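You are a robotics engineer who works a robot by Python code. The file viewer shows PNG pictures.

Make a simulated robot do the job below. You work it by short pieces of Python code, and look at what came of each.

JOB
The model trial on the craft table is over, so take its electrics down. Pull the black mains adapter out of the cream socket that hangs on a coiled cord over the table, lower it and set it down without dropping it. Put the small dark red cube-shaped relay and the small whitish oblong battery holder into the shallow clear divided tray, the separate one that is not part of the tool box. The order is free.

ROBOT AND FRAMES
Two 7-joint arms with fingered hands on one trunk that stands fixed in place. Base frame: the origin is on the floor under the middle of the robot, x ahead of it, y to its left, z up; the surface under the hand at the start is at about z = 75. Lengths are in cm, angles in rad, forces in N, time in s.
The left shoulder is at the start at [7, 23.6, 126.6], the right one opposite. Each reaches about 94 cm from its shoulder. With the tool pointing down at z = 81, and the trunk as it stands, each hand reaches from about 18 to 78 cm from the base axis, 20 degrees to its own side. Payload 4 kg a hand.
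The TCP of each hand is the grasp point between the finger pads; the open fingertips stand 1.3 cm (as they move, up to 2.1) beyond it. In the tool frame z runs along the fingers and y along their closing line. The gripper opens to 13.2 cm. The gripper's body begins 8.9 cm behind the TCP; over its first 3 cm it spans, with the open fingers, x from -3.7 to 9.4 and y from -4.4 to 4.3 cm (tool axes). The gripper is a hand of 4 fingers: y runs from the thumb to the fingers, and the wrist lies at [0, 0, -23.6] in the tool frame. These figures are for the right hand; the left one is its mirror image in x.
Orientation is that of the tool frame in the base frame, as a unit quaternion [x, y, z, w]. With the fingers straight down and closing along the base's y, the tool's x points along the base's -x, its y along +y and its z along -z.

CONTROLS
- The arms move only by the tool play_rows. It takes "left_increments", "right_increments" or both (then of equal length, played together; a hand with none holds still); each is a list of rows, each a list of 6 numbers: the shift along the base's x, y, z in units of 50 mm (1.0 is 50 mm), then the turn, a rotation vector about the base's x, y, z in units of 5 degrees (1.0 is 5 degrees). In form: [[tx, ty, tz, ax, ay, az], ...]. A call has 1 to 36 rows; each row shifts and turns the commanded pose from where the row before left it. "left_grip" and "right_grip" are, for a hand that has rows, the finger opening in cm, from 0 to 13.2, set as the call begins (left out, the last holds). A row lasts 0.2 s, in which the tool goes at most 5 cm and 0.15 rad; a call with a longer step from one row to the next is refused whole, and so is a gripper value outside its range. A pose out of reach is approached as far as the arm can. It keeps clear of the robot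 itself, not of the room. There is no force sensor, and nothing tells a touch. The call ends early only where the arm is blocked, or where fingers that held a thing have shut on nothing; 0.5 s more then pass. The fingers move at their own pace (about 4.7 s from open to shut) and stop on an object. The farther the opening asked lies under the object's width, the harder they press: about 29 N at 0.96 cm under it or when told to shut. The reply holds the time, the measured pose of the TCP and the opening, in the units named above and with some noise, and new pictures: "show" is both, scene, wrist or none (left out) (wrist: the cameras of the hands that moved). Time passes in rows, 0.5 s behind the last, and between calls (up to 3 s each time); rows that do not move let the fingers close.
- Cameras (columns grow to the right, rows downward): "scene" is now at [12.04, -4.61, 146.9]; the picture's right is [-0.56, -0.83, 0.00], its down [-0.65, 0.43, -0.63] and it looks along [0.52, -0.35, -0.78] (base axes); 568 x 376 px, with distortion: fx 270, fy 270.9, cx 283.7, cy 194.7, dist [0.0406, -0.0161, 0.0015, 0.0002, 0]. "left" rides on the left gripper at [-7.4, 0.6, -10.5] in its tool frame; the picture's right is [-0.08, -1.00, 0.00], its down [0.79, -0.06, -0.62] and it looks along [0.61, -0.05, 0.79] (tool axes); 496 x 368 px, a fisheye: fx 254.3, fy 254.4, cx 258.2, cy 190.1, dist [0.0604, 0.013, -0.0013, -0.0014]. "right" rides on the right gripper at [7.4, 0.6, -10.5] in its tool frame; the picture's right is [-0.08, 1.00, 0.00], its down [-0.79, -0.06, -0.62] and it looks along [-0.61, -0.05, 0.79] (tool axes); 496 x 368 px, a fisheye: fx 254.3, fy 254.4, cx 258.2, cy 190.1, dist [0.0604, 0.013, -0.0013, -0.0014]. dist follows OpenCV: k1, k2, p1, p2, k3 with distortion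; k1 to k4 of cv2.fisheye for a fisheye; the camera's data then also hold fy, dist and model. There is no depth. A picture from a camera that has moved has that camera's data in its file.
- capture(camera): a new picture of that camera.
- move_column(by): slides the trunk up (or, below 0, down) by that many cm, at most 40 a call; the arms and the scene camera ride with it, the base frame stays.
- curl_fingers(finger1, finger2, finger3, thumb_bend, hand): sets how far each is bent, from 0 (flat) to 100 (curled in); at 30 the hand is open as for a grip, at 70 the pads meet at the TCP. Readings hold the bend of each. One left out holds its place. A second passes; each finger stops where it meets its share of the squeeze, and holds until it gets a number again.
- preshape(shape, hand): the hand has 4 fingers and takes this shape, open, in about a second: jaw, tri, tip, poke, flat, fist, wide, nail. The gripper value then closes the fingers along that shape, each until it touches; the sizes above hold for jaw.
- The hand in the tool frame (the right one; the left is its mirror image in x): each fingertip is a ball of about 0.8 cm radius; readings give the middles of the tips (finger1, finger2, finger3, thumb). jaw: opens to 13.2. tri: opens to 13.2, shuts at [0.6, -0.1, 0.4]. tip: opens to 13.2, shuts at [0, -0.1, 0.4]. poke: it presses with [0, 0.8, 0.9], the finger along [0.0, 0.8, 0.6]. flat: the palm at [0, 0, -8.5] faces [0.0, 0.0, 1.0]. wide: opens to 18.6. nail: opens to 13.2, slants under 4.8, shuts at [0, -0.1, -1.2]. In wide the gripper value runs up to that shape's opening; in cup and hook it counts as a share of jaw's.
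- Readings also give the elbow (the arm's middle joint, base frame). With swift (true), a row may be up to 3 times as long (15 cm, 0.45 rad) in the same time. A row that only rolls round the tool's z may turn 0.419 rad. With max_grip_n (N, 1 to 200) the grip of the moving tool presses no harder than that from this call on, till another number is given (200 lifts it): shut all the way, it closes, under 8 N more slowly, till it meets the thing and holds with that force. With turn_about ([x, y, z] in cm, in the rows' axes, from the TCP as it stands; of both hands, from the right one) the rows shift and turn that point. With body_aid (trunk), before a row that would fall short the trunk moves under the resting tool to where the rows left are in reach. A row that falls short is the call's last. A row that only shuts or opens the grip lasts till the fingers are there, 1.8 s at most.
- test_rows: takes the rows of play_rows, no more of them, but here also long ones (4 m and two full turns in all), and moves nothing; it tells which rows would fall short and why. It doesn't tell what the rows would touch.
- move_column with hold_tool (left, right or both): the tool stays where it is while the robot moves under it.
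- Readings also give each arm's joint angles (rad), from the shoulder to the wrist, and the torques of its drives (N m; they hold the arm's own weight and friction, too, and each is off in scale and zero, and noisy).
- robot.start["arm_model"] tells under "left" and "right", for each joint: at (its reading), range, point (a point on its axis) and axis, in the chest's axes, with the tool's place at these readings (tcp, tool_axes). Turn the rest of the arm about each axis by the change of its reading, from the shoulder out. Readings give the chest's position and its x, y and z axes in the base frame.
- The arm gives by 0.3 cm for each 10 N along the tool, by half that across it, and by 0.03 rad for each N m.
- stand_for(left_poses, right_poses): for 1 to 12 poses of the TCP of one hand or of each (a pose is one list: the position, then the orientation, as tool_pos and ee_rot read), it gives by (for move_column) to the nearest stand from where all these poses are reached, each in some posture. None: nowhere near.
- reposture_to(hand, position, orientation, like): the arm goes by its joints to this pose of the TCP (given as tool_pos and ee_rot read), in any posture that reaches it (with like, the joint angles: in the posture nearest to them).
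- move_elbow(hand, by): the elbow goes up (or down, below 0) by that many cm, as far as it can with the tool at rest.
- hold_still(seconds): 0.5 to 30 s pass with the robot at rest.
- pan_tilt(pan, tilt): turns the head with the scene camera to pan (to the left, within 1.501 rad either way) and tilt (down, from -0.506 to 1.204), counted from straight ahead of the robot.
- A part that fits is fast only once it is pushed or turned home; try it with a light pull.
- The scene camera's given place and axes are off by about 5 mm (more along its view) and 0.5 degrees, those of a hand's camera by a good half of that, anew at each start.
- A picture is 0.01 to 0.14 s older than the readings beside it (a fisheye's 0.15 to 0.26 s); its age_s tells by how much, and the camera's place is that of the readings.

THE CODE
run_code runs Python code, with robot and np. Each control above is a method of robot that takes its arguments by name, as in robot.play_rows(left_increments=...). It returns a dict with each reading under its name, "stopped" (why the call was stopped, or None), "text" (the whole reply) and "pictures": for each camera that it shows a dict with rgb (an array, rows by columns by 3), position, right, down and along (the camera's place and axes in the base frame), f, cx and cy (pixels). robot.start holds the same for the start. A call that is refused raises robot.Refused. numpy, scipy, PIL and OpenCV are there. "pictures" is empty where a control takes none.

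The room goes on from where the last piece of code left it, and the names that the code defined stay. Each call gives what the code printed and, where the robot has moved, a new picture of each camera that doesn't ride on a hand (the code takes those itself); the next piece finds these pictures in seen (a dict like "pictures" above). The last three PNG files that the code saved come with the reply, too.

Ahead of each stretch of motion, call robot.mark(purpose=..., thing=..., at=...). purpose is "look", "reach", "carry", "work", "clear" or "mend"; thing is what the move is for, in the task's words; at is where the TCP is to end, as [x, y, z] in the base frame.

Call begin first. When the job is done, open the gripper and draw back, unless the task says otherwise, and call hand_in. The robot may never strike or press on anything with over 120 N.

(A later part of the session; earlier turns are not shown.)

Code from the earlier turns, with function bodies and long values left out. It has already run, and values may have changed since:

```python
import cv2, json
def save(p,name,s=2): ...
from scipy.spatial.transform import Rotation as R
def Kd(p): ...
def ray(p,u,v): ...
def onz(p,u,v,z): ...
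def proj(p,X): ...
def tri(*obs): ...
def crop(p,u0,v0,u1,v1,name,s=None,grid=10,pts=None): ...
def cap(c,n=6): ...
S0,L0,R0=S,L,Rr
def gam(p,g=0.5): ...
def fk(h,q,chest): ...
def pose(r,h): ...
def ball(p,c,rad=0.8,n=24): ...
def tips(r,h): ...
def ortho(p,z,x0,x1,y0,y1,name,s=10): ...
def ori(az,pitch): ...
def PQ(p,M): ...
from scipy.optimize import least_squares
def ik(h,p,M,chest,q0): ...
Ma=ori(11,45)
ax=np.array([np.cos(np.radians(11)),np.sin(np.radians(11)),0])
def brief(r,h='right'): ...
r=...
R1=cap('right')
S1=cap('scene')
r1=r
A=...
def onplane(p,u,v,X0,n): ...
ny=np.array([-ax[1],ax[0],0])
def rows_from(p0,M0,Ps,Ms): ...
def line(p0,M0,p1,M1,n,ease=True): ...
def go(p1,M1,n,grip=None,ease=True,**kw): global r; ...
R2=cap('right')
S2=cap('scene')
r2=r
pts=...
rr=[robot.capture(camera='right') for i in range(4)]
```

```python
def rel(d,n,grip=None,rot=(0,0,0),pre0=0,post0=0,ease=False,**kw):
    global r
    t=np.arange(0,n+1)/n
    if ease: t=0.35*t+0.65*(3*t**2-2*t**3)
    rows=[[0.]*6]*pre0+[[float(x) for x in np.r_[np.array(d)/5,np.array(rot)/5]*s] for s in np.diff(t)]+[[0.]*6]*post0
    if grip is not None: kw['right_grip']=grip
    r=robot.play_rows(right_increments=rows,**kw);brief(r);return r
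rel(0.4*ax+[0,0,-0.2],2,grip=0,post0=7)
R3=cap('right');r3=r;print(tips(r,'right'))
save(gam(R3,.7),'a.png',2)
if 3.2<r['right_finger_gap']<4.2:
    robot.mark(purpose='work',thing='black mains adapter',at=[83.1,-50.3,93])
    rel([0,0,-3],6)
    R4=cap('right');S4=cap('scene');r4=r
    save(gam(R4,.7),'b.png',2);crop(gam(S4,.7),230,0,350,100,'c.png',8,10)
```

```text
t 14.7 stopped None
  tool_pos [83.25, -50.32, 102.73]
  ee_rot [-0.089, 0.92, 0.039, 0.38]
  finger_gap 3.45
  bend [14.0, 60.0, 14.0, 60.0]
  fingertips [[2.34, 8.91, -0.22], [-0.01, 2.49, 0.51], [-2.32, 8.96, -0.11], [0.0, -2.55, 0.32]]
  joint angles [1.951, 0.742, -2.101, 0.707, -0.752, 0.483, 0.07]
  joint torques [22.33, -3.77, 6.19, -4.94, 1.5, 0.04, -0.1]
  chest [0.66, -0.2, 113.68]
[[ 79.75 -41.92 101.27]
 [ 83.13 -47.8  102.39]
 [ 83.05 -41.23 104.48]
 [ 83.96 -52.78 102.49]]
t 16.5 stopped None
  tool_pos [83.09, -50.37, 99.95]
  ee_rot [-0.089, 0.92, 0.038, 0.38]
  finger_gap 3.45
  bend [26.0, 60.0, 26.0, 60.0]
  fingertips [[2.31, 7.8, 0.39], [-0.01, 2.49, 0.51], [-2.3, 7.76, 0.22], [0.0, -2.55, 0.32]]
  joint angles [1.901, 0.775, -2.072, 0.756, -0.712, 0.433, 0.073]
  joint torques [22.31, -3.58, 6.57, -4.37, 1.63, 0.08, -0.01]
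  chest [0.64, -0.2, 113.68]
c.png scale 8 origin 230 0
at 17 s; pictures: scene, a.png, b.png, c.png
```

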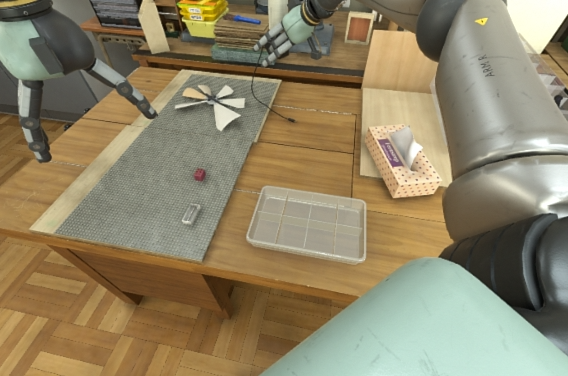

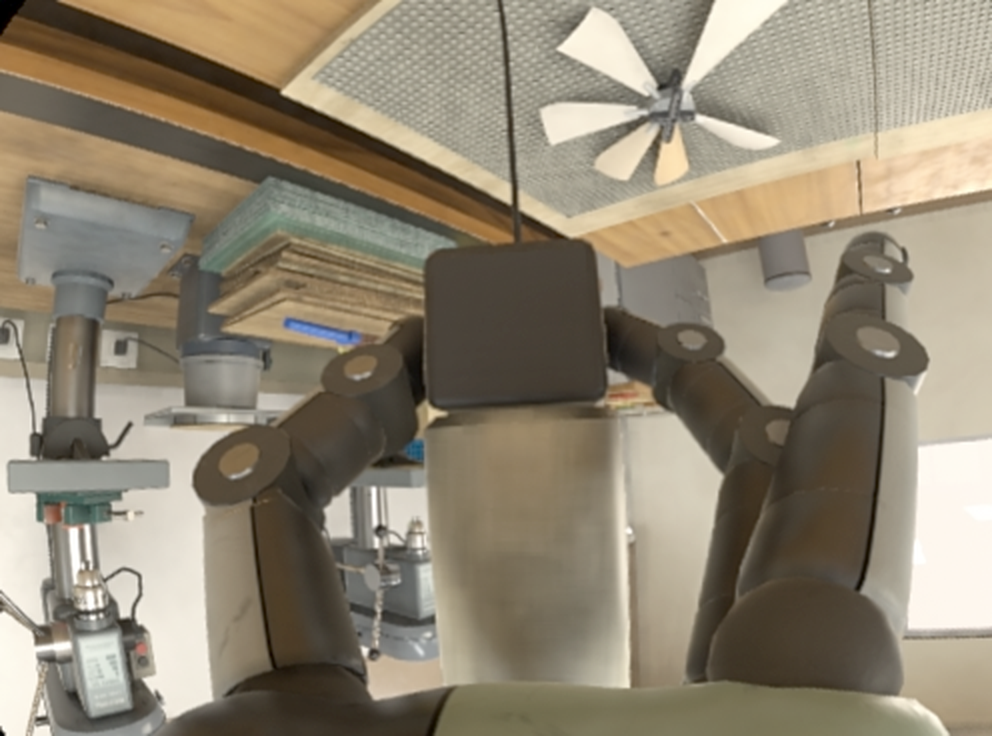

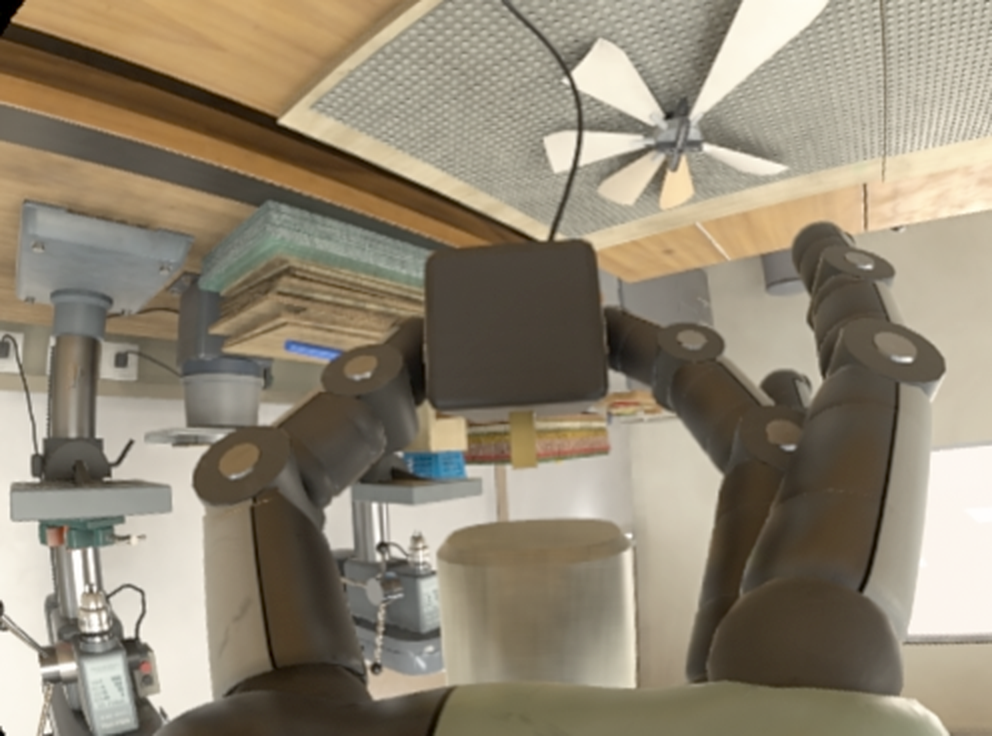

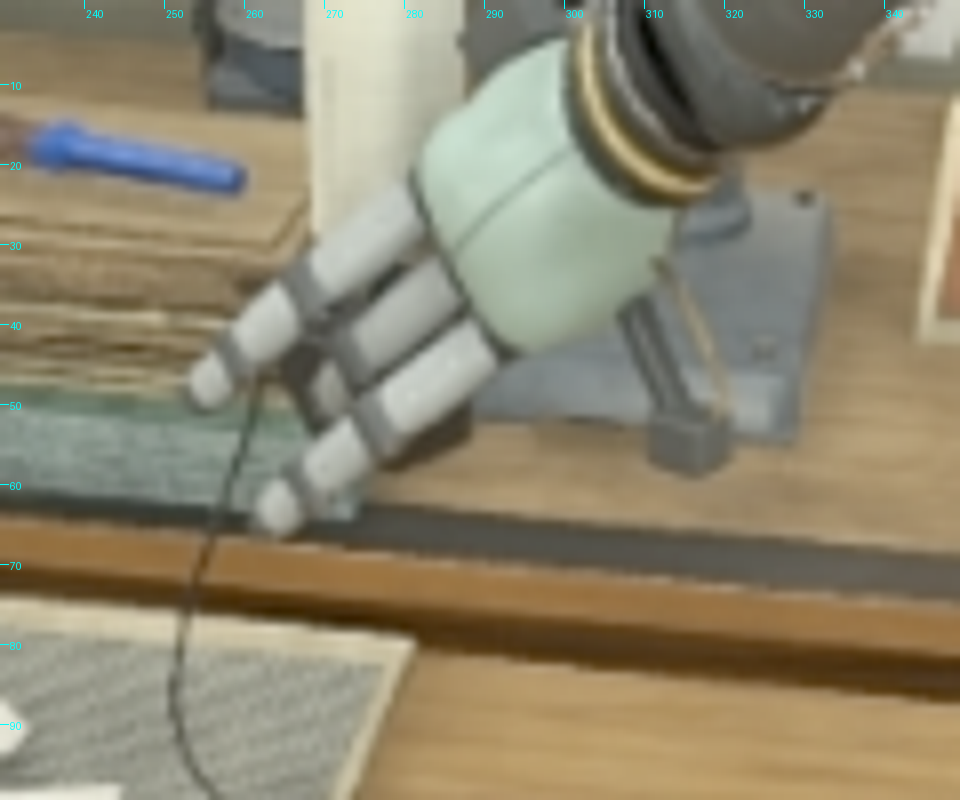

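```python
robot.mark(purpose='carry',thing='black mains adapter',at=[65,-51,77.3])
Md=ori(-3,45)
p0,M0=pose(r,'right')
Ps,Ms=line(p0,M0,np.array([65,-51,80.5]),Md,14)
rows=rows_from(p0,M0,Ps,Ms)
print(robot.test_rows(right_increments=rows)['text'])
r=robot.play_rows(right_increments=rows);brief(r);print(tips(r,'right'))
R5=cap('right');S5=cap('scene');r5=r
save(gam(R5,.7),'a.png',2);crop(gam(S5,.7),170,60,400,210,'b.png',5,10)
```

```text
every row is in reach
right fingertips at the last pose, as now bent (base frame): [[64.1, -43.0, 78.6], [65.5, -48.4, 80.1], [67.3, -43.2, 81.8], [65.1, -53.5, 80.3]]
t 20.4 stopped None
  tool_pos [65.04, -50.78, 80.43]
  ee_rot [0.024, 0.923, -0.012, 0.383]
  finger_gap 3.45
  bend [26.0, 60.0, 26.0, 60.0]
  fingertips [[2.31, 7.8, 0.39], [-0.01, 2.49, 0.51], [-2.3, 7.76, 0.22], [0.0, -2.55, 0.32]]
  joint angles [1.731, 1.346, -2.115, 1.682, -0.431, -0.278, 0.265]
  joint torques [13.38, -1.38, 10.03, -1.56, 1.55, -0.08, -0.06]
  chest [0.25, -0.22, 113.73]
[[ 64.1  -42.93  78.49]
 [ 65.54 -48.31  80.07]
 [ 67.23 -43.12  81.87]
 [ 65.13 -53.34  80.21]]
b.png scale 5 origin 170 60
at 20 s; pictures: scene, a.png, b.png
```

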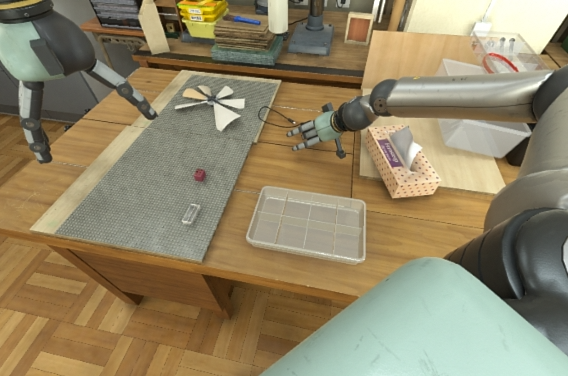

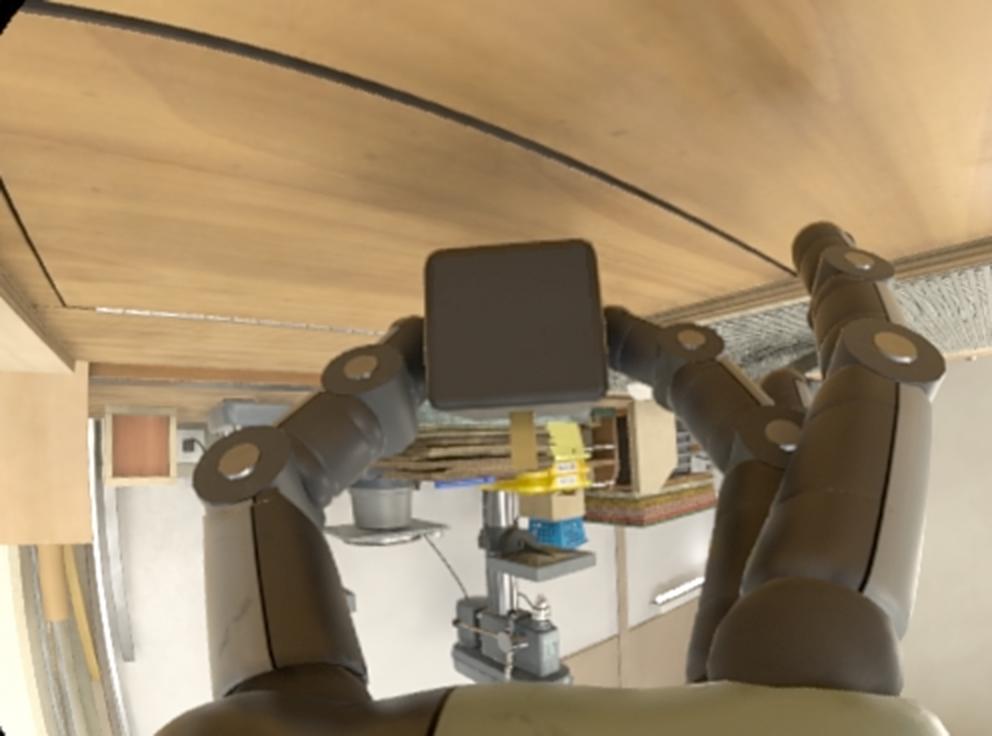

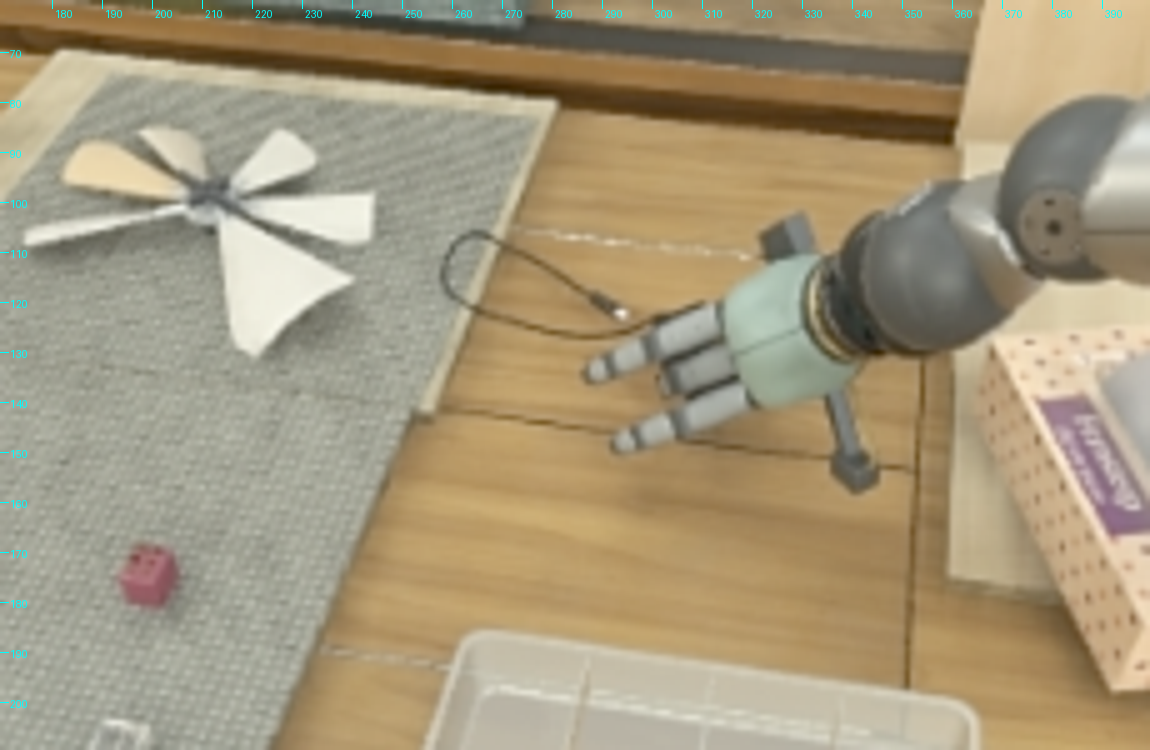

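```python
print(tri((R5,32,152),(R0,145.2,151.5),(S1,355,113.3)))
print(tri((R5,32,152),(R0,145.2,151.5)))
# near seam: line from R0, height from R5
for z in [74.6,74.8,75,75.2]:
    a=onz(R0,191.5,83.5,z);b=onz(R0,296,163.5,z);d=(b-a)/np.linalg.norm(b-a);n=np.array([-d[1],d[0],0])
    print(z,[round((onz(R5,u,v,z)-a)@n,2) for u,v in [(100,19),(200,48),(300,88),(390,134)]])
crop(R5,0,0,420,170,'a.png',3,20)
```

```text
(array([ 70.26, -75.54,  74.6 ]), [0.27, 0.15, 0.39])
(array([ 70.38, -75.54,  74.77]), [0.08, 0.08])
74.6 [np.float64(-0.2), np.float64(-0.19), np.float64(-0.22), np.float64(-0.28)]
74.8 [np.float64(-0.04), np.float64(-0.03), np.float64(-0.06), np.float64(-0.12)]
75 [np.float64(0.11), np.float64(0.12), np.float64(0.09), np.float64(0.04)]
75.2 [np.float64(0.27), np.float64(0.28), np.float64(0.25), np.float64(0.19)]
a.png scale 3 origin 0 0
at 20 s; pictures: a.png
```

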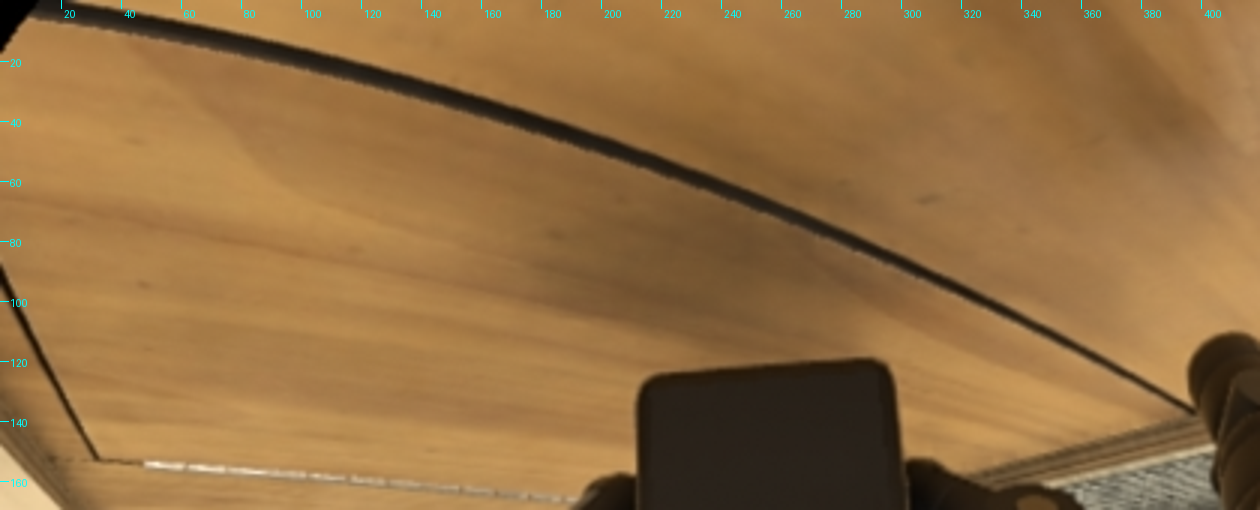

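```python
robot.mark(purpose='carry',thing='black mains adapter',at=[65,-50.8,77.25])
rows=[[0,0,-dz/5,a/5,0,0] for dz,a in [(0.8,1.5),(0.9,1.5),(0.7,1.5),(0.4,0),(0.25,0),(0.15,0)]]
r=robot.play_rows(right_increments=rows);brief(r);print(tips(r,'right'))
R6=cap('right');r6=r
save(gam(R6,.7),'a.png',2)
```

```text
t 21.9 stopped None
  tool_pos [65.09, -50.89, 77.42]
  ee_rot [0.041, 0.923, 0.024, 0.382]
  finger_gap 3.45
  bend [26.0, 60.0, 26.0, 60.0]
  fingertips [[2.31, 7.8, 0.39], [-0.01, 2.49, 0.51], [-2.3, 7.76, 0.22], [0.0, -2.55, 0.32]]
  joint angles [1.644, 1.326, -2.122, 1.618, -0.319, -0.194, 0.295]
  joint torques [12.01, -1.17, 8.47, -0.16, 0.97, 0.34, 0.02]
  chest [0.21, -0.19, 113.74]
[[ 64.18 -42.9   76.11]
 [ 65.6  -48.41  77.25]
 [ 67.31 -43.38  79.47]
 [ 65.17 -53.42  77.  ]]
at 22 s; pictures: scene, a.png
```

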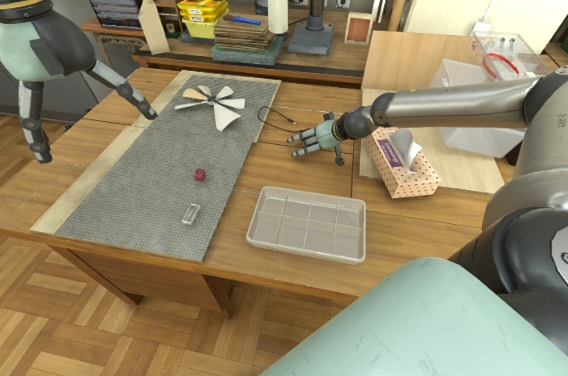

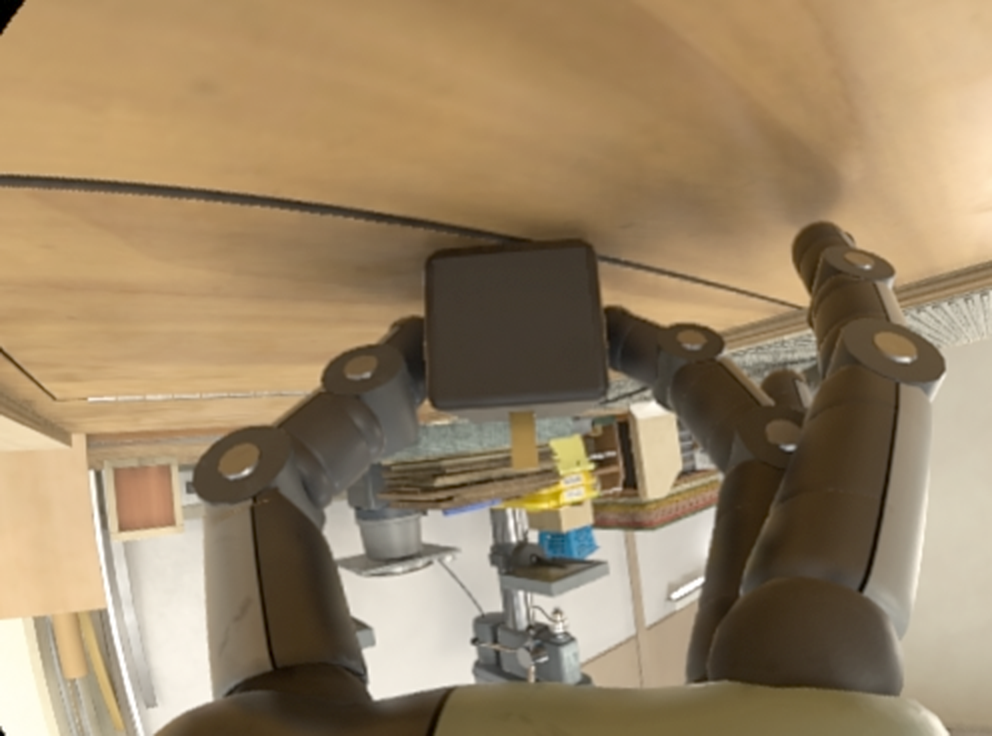

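```python
def intool(p,rr,u,v,x):
    t,M=pose(rr,'right');X=onplane(p,u,v,t+M[:,0]*x,M[:,0]);return (X-t)@M
for nm,p,rr,l in [('3.45',R3,r3,[(345.5,170,.8),(390,216,.9),(180,184,.9),(118.5,230,1.0)]),('6.7',R2,r2,[(372,171.5,.8),(152.5,186,.9),(101,237,1.)]),('13.2',R1,r1,[(408,174,.8),(110.5,189,.9),(106,235,1.)])]:
    print(nm,[intool(p,rr,*a) for a in l])
crop(S1,185,160,215,190,'a.png',30,5)
crop(S1,175,198,207,230,'b.png',30,5)
crop(R0,405,80,445,120,'c.png',24,5)
```

```text
3.45 [array([ 0.8 ,  4.17, -1.23]), array([ 0.9 ,  5.  , -4.46]), array([ 0.9 , -3.39, -1.65]), array([ 1.  , -5.25, -4.55])]
6.7 [array([ 0.8 ,  5.35, -1.18]), array([ 0.9 , -4.9 , -1.39]), array([ 1.  , -6.06, -4.67])]
13.2 [array([ 0.8 ,  7.04, -1.67]), array([ 0.9 , -6.97, -1.51]), array([ 1.  , -5.56, -4.62])]
a.png scale 30 origin 185 160
b.png scale 30 origin 175 198
c.png scale 24 origin 405 80
at 22 s; pictures: a.png, b.png, c.png
```

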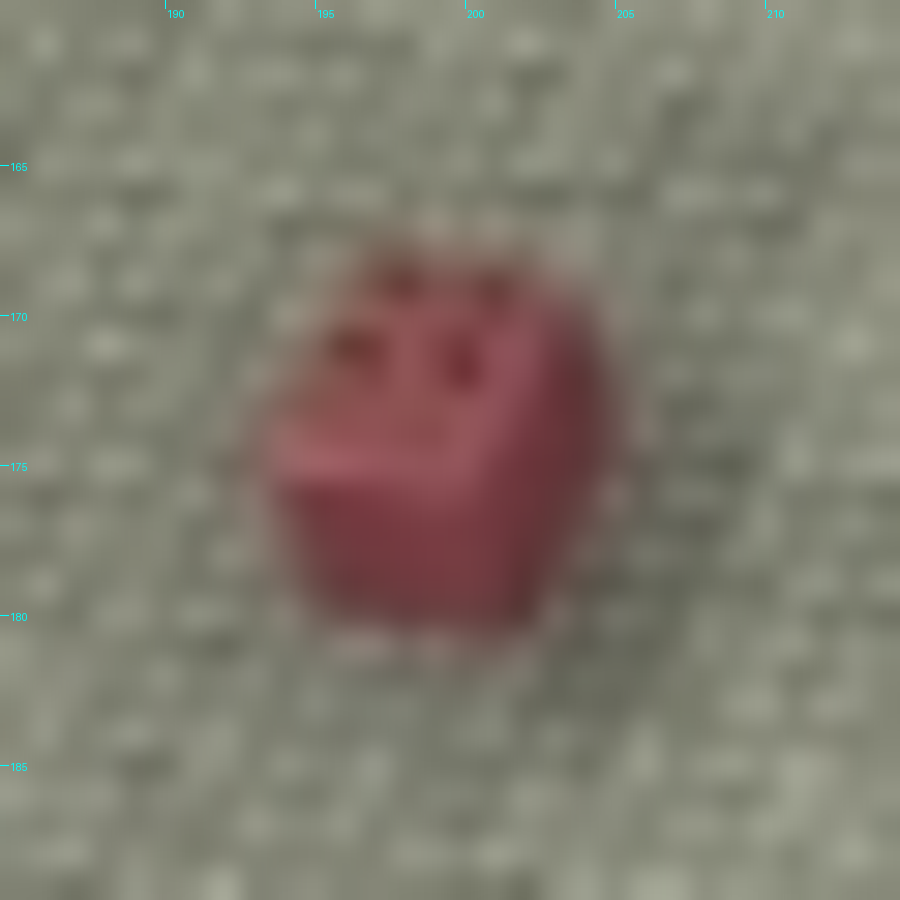

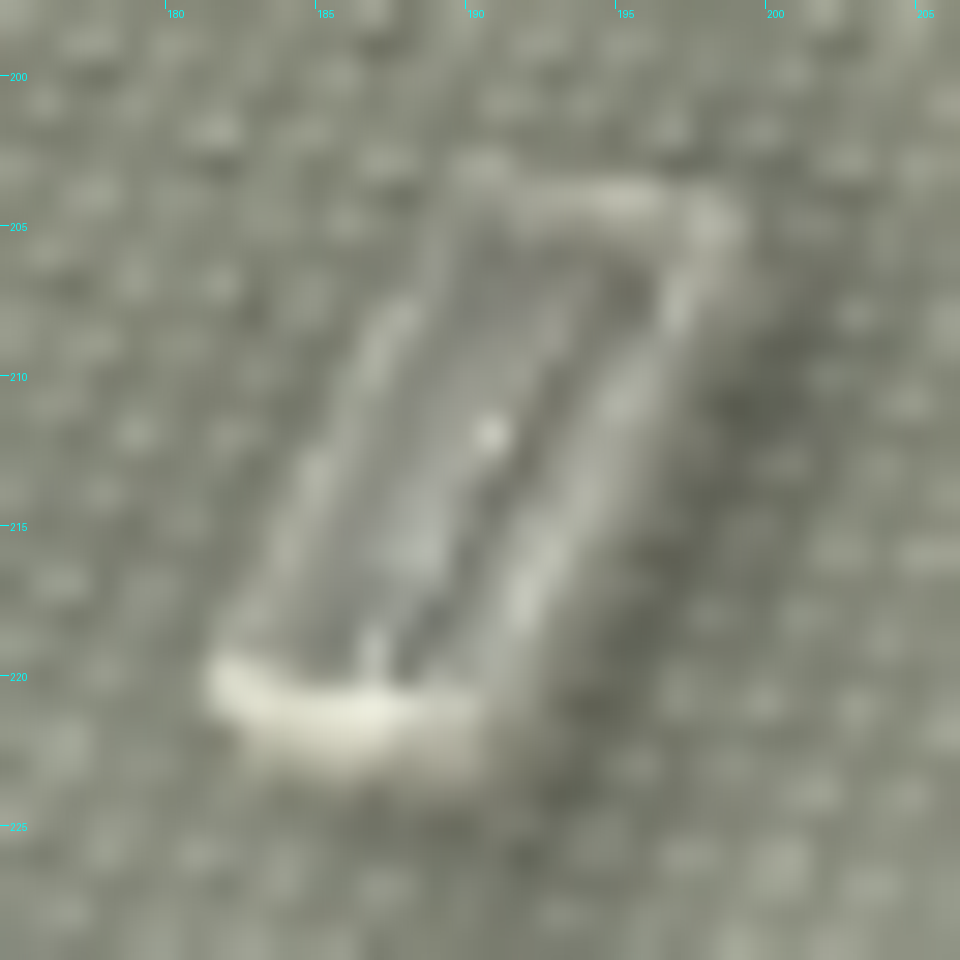

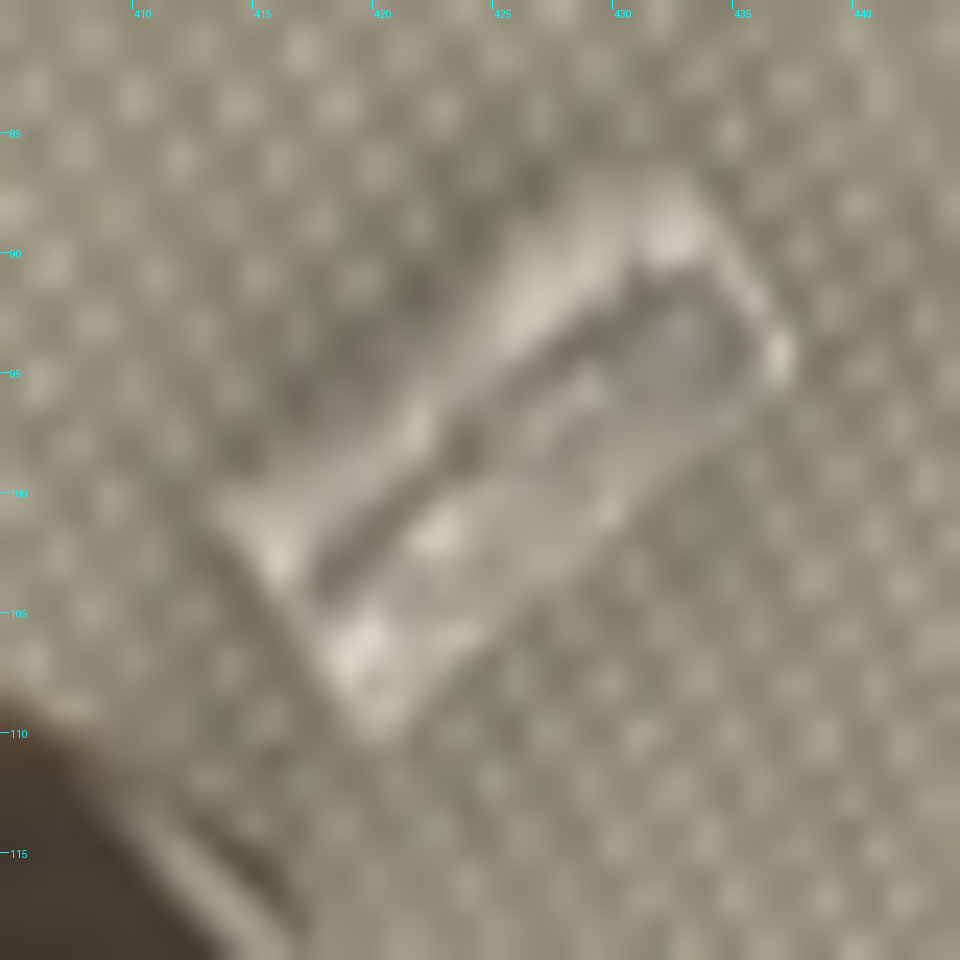

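```python
C=np.array([onz(S1,u,v,77.6) for u,v in [(193.2,174.8),(200.4,175.8),(203.7,168.8),(196.9,167.6)]]);print(C,C.mean(0))
for i in range(4):
    d=C[(i+1)%4]-C[i];print(round(np.linalg.norm(d),2),round(np.degrees(np.arctan2(d[1],d[0])),1))
from math import comb
def bez(ctrl,M0,M1,n,r0=0.15,r1=0.95):
    ctrl=np.array(ctrl,float);k=len(ctrl)-1;u=np.linspace(0,1,400)
    B=sum(comb(k,i)*np.outer(u**i*(1-u)**(k-i),ctrl[i]) for i in range(k+1))
    s=np.r_[0,np.cumsum(np.linalg.norm(np.diff(B,axis=0),axis=1))];s/=s[-1]
    t=np.arange(1,n+1)/n;e=0.25*t+0.75*(3*t**2-2*t**3)
    Ps=[np.array([np.interp(x,s,B[:,j]) for j in range(3)]) for x in e]
    w=np.clip((t-r0)/(r1-r0),0,1);w=0.6*w+0.4*(3*w**2-2*w**3)
    rv=R.from_matrix(M1@M0.T).as_rotvec()
    return Ps,[R.from_rotvec(rv*x).as_matrix()@M0 for x in w]
def mx(rows): a=np.array(rows);return np.linalg.norm(a[:,:3],axis=1).max()*5,np.radians(np.linalg.norm(a[:,3:],axis=1).max()*5)
p0,M0=pose(r,'right')
tgt=np.array([70.6,-14.5,83.5])
Ps,Ms=bez([p0,p0+[-1,0,10],p0+[-1,2,13],tgt+[0,-4,5],tgt],M0,ori(-45,90),19,0.2,0.95)
rows=[[0.]*6]*6+rows_from(p0,M0,Ps,Ms);print(mx(rows))
pl,Ml=pose(r,'left')
lrows=rows_from(pl,Ml,*line(pl,Ml,pl+[-4,22,0],Ml,16))+[[0.]*6]*9
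print(robot.test_rows(right_increments=rows,left_increments=lrows)['text'])
```

```text
[[ 70.45 -12.76  77.6 ]
 [ 68.96 -14.3   77.6 ]
 [ 71.02 -16.19  77.6 ]
 [ 72.57 -14.74  77.6 ]] [ 70.75 -14.5   77.6 ]
2.14 -134.1
2.8 -42.3
2.11 43.0
2.9 136.9
(np.float64(3.2064145892061062), np.float64(0.08716043497940253))
every row is in reach
left fingertips at the last pose, as now bent (base frame): [[54.1, 29.6, 108.5], [51.8, 29.6, 108.5], [49.5, 29.6, 108.5], [51.8, 14.6, 108.6]]
right fingertips at the last pose, as now bent (base frame): [[74.4, -7.3, 83.0], [72.3, -12.7, 82.8], [77.7, -10.6, 83.0], [68.7, -16.3, 83.0]]
at 22 s; pictures: scene
```

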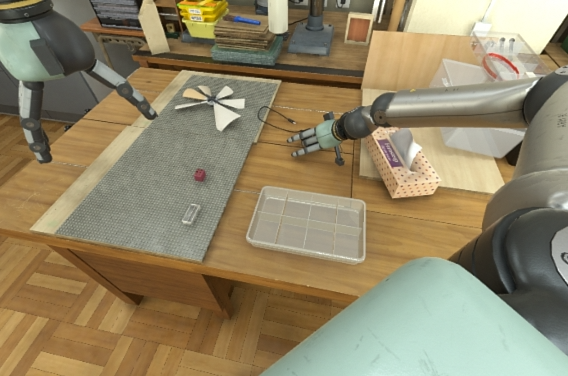

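```python
robot.mark(purpose='clear',thing='black mains adapter',at=[65,-50.9,77.4])
r=robot.play_rows(right_increments=[[0.]*6]*3,right_grip=5.8);brief(r)
R7=cap('right',2);save(gam(R7,.7),'a.png',2)
if r['right_finger_gap']>5.0:
    robot.mark(purpose='reach',thing='dark red relay',at=[70.6,-14.5,77.6])
    p0,M0=pose(r,'right')
    Ps,Ms=bez([p0,p0+[-1,0,10],p0+[-1,2,13],tgt+[0,-4,5],tgt],M0,ori(-44,90),19,0.2,0.95)
    r=robot.play_rows(right_increments=rows_from(p0,M0,Ps,Ms),left_increments=lrows[:19]);brief(r)
    R8=cap('right');S8=cap('scene');r8=r
    save(R8,'b.png',2);crop(S8,150,60,400,280,'c.png',4,20)
```

```text
t 23.7 stopped None
  tool_pos [65.04, -50.84, 77.19]
  ee_rot [0.04, 0.923, 0.026, 0.382]
  finger_gap 5.84
  bend [2.0, 53.0, 2.0, 52.0]
  fingertips [[2.33, 10.18, -1.23], [0.04, 3.72, 0.48], [-2.26, 10.27, -1.19], [0.01, -3.9, 0.34]]
  joint angles [1.641, 1.325, -2.122, 1.614, -0.316, -0.19, 0.295]
  joint torques [13.36, 0.0, 9.3, -1.18, 1.42, -0.04, -0.04]
  chest [0.25, -0.21, 113.73]
t 28.8 stopped None
  tool_pos [70.5, -14.64, 83.59]
  ee_rot [0.373, 0.928, -0.003, 0.0]
  finger_gap 5.84
  bend [2.0, 53.0, 2.0, 52.0]
  fingertips [[2.33, 10.18, -1.23], [0.04, 3.72, 0.48], [-2.26, 10.27, -1.19], [0.01, -3.9, 0.34]]
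  joint angles [1.749, 0.007, -2.243, 0.62, -1.306, 0.641, 1.403]
  joint torques [25.41, 1.26, 3.1, -6.17, 0.0, 0.17, -0.11]
  chest [0.4, 0.04, 113.63]
c.png scale 4 origin 150 60
at 29 s; pictures: scene, a.png, b.png, c.png
```

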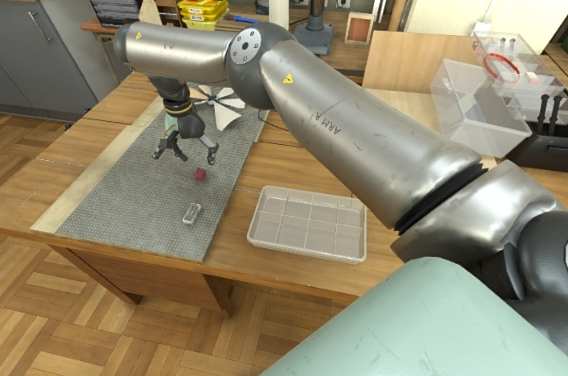

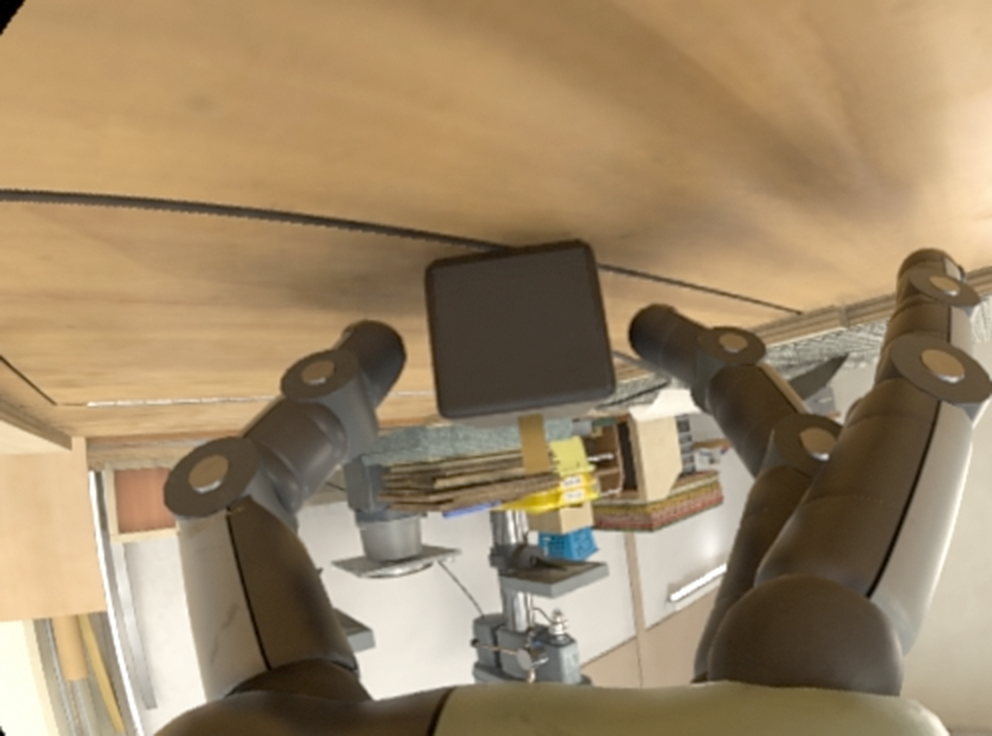

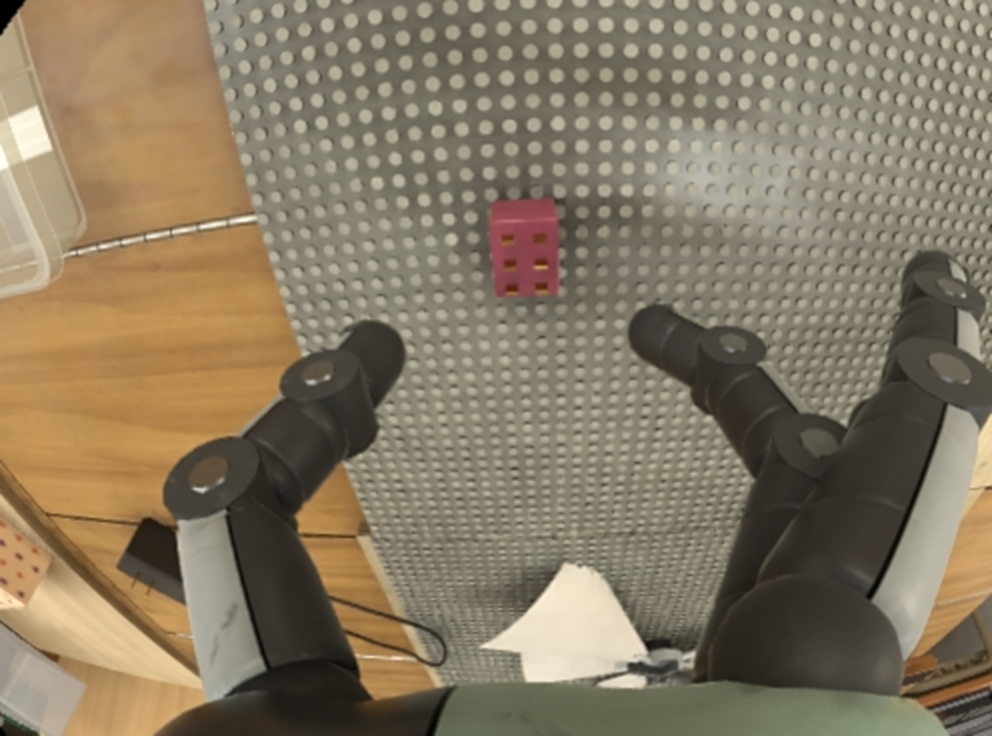

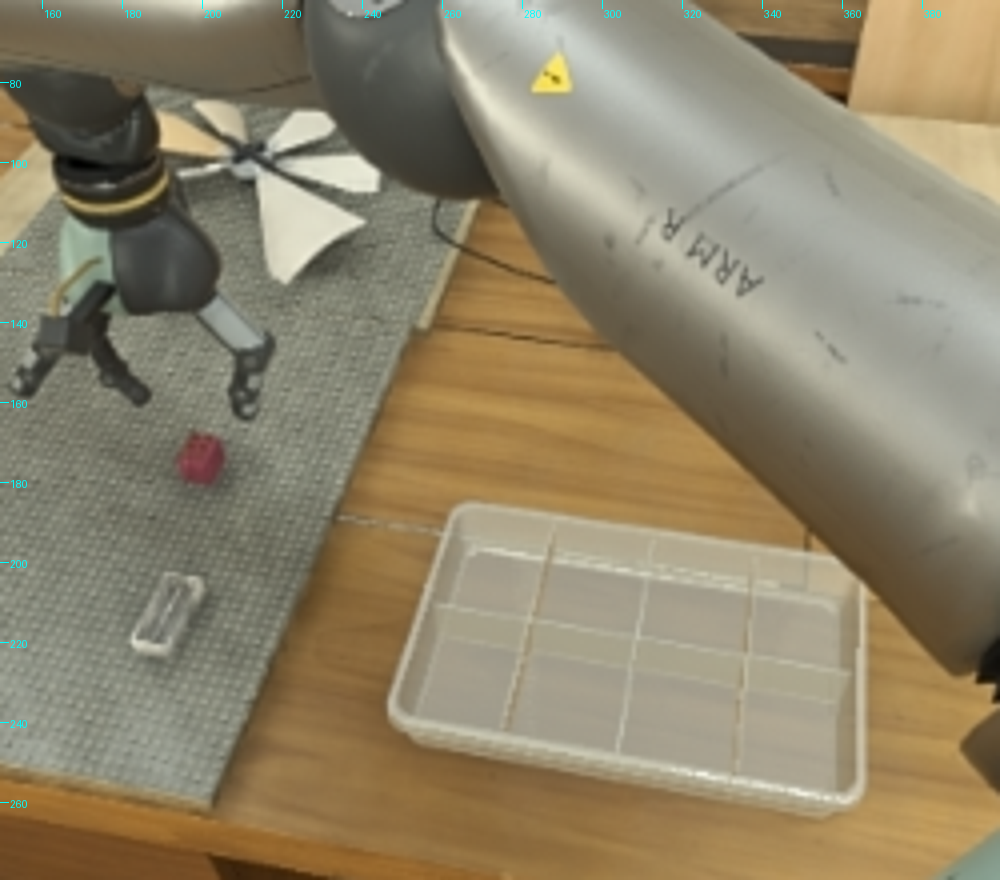

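```python
crop(R8,232,90,295,157,'a.png',15,5)
g=R8['rgb'].astype(np.float32).mean(2);b=cv2.GaussianBlur(g,(0,0),1.5)-cv2.GaussianBlur(g,(0,0),5)
from scipy import ndimage as ni
lab,n=ni.label(b>5);cs=np.array(ni.center_of_mass(b,lab,range(1,n+1)))[:,::-1]
cs=cs[(cs[:,0]>160)&(cs[:,0]<330)&(cs[:,1]>8)&(cs[:,1]<85)]
from scipy.spatial import cKDTree
for z in [75.4,75.6,75.8]:
    X=np.array([onz(R8,u,v,z) for u,v in cs]);d,_=cKDTree(X).query(X,5);d=d[:,1:];print(z,d[(d>.65)&(d<.95)].mean())
for a,b_ in zip([(278.3,108.5),(244.5,109.8),(247.6,148),(279.3,146.5)],[(193.2,174.8),(200.4,175.8),(203.7,168.8),(196.9,167.6)]): print(tri((R8,*a),(S1,*b_)))
crop(R0,378,130,402,154,'b.png',30,5)
```

```text
a.png scale 15 origin 232 90
75.4 0.8552706159813088
75.6 0.8461623027120729
75.8 0.8370539894428365
(array([ 70.75, -12.71,  77.28]), [0.09, 0.09])
(array([ 69.03, -14.26,  77.49]), [0.06, 0.06])
(array([ 71.07, -16.23,  77.59]), [0.05, 0.05])
(array([ 72.9 , -14.77,  77.28]), [0.04, 0.04])
b.png scale 30 origin 378 130
at 29 s; pictures: a.png, b.png
```

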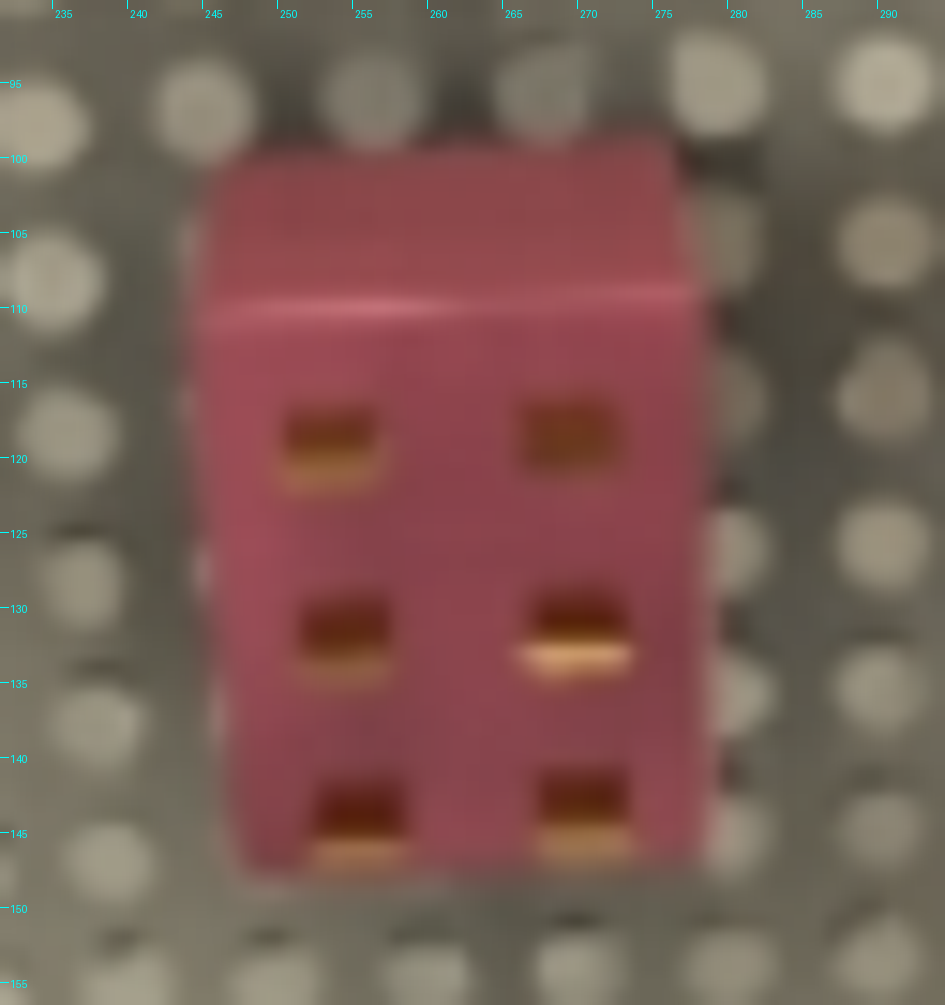

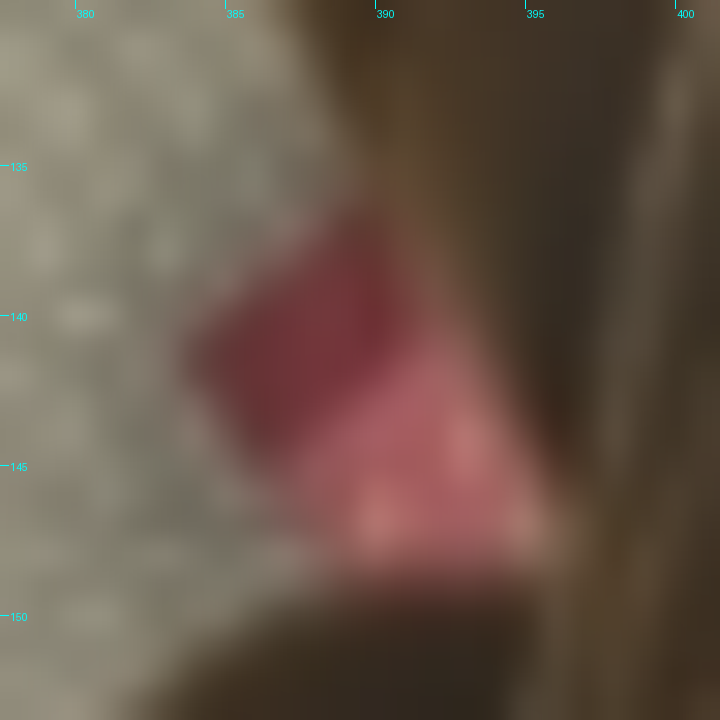

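```python
def boxpts(x):
    cx,cy,z0,a,l,w,h=x;e1=np.array([np.cos(a),np.sin(a),0]);e2=np.array([-np.sin(a),np.cos(a),0])
    return lambda i,j,k: np.array([cx,cy,z0])+e1*i*l/2+e2*j*w/2+np.array([0,0,k*h])
obs=[(R8,(-1,1,1),(278.3,108.7)),(R8,(-1,-1,1),(244,110.3)),(R8,(1,-1,1),(247.2,148)),(R8,(1,1,1),(279,146.7)),(R8,(-1,1,0),(276.3,98.3)),(R8,(-1,-1,0),(246,99.8)),
(S1,(-1,1,1),(193.2,174.8)),(S1,(-1,-1,1),(200.4,175.8)),(S1,(1,-1,1),(203.7,168.8)),(S1,(-1,1,0),(194.7,180)),(S1,(-1,-1,0),(202,180.8)),(S1,(1,-1,0),(205,174)),
(R0,(1,-1,0),(383.3,141)),(R0,(1,-1,1),(386.3,145.5)),(R0,(-1,-1,0),(389.7,135.5))]
def fitbox(obs,x0):
    def f(x):
        B=boxpts(x);return np.concatenate([proj(p,B(*c))[0]-uv for p,c,uv in obs])
    s=least_squares(f,x0);print(s.x,np.degrees(s.x[3]),np.round(s.fun,1));return s.x
xr=fitbox(obs,[70.8,-14.5,75.4,-.76,2.8,2.2,2.1])
xr2=fitbox([o for o in obs if o[0] is not S1],[70.8,-14.5,75.4,-.76,2.8,2.2,2.1])
```

```text
[ 70.74 -14.28  75.84  -0.78   2.87   2.24   2.17] -44.61153667253788 [-0.3 -0.1  0.3  0.2  0.7 -0.  -0.1 -0.3 -0.2  0.3 -0.2  0.5 -1.4 -0.7
 -1.1 -0.6 -0.6 -0.8 -0.9 -0.7 -0.9 -0.4 -0.2 -0.7 -1.6 -1.3 -1.1 -1.6
  0.8 -3.3]
[ 70.64 -14.17  76.26  -0.78   2.82   2.2    2.12] -44.730203423865866 [-0.1 -0.1  0.3  0.2  0.6  0.3  0.1  0.   0.   0.4 -0.2  0.5 -0.3 -0.9
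  0.1 -1.3  2.  -2.9]
at 29 s; pictures: none, as the robot has not moved
```

```python
robot.mark(purpose='reach',thing='dark red relay',at=[70.85,-14.28,77.9])
go([70.85,-14.28,77.9],ori(-44.6,90),6,grip=3.6)
R9=cap('right');r9=r
print(tips(r,'right'))
B=boxpts(xr);pts=np.vstack([ball(R9,c) for c in tips(r,'right')]+[[B(i,j,k) for i in(-1,1) for j in(-1,1) for k in (0,1)]])
save(R9,'a.png',2);crop(R9,185,115,330,215,'b.png',8,5,pts)
```

```text
t 30.5 stopped None
  tool_pos [71.01, -14.28, 78.06]
  ee_rot [0.379, 0.925, -0.001, -0.001]
  finger_gap 3.59
  bend [5.0, 59.0, 5.0, 59.0]
  fingertips [[2.37, 9.84, -0.76], [-0.02, 2.61, 0.53], [-2.33, 9.82, -0.75], [-0.01, -2.67, 0.41]]
  joint angles [1.63, -0.047, -2.3, 0.499, -1.223, 0.661, 1.421]
  joint torques [23.95, 1.41, 2.58, -6.21, 0.15, 0.27, -0.06]
  chest [0.39, 0.09, 113.63]
[[ 76.23  -5.61  78.8 ]
 [ 72.85 -12.43  77.52]
 [ 79.56  -8.92  78.78]
 [ 69.14 -16.19  77.66]]
b.png scale 8 origin 185 115
at 30 s; pictures: scene, a.png, b.png
```

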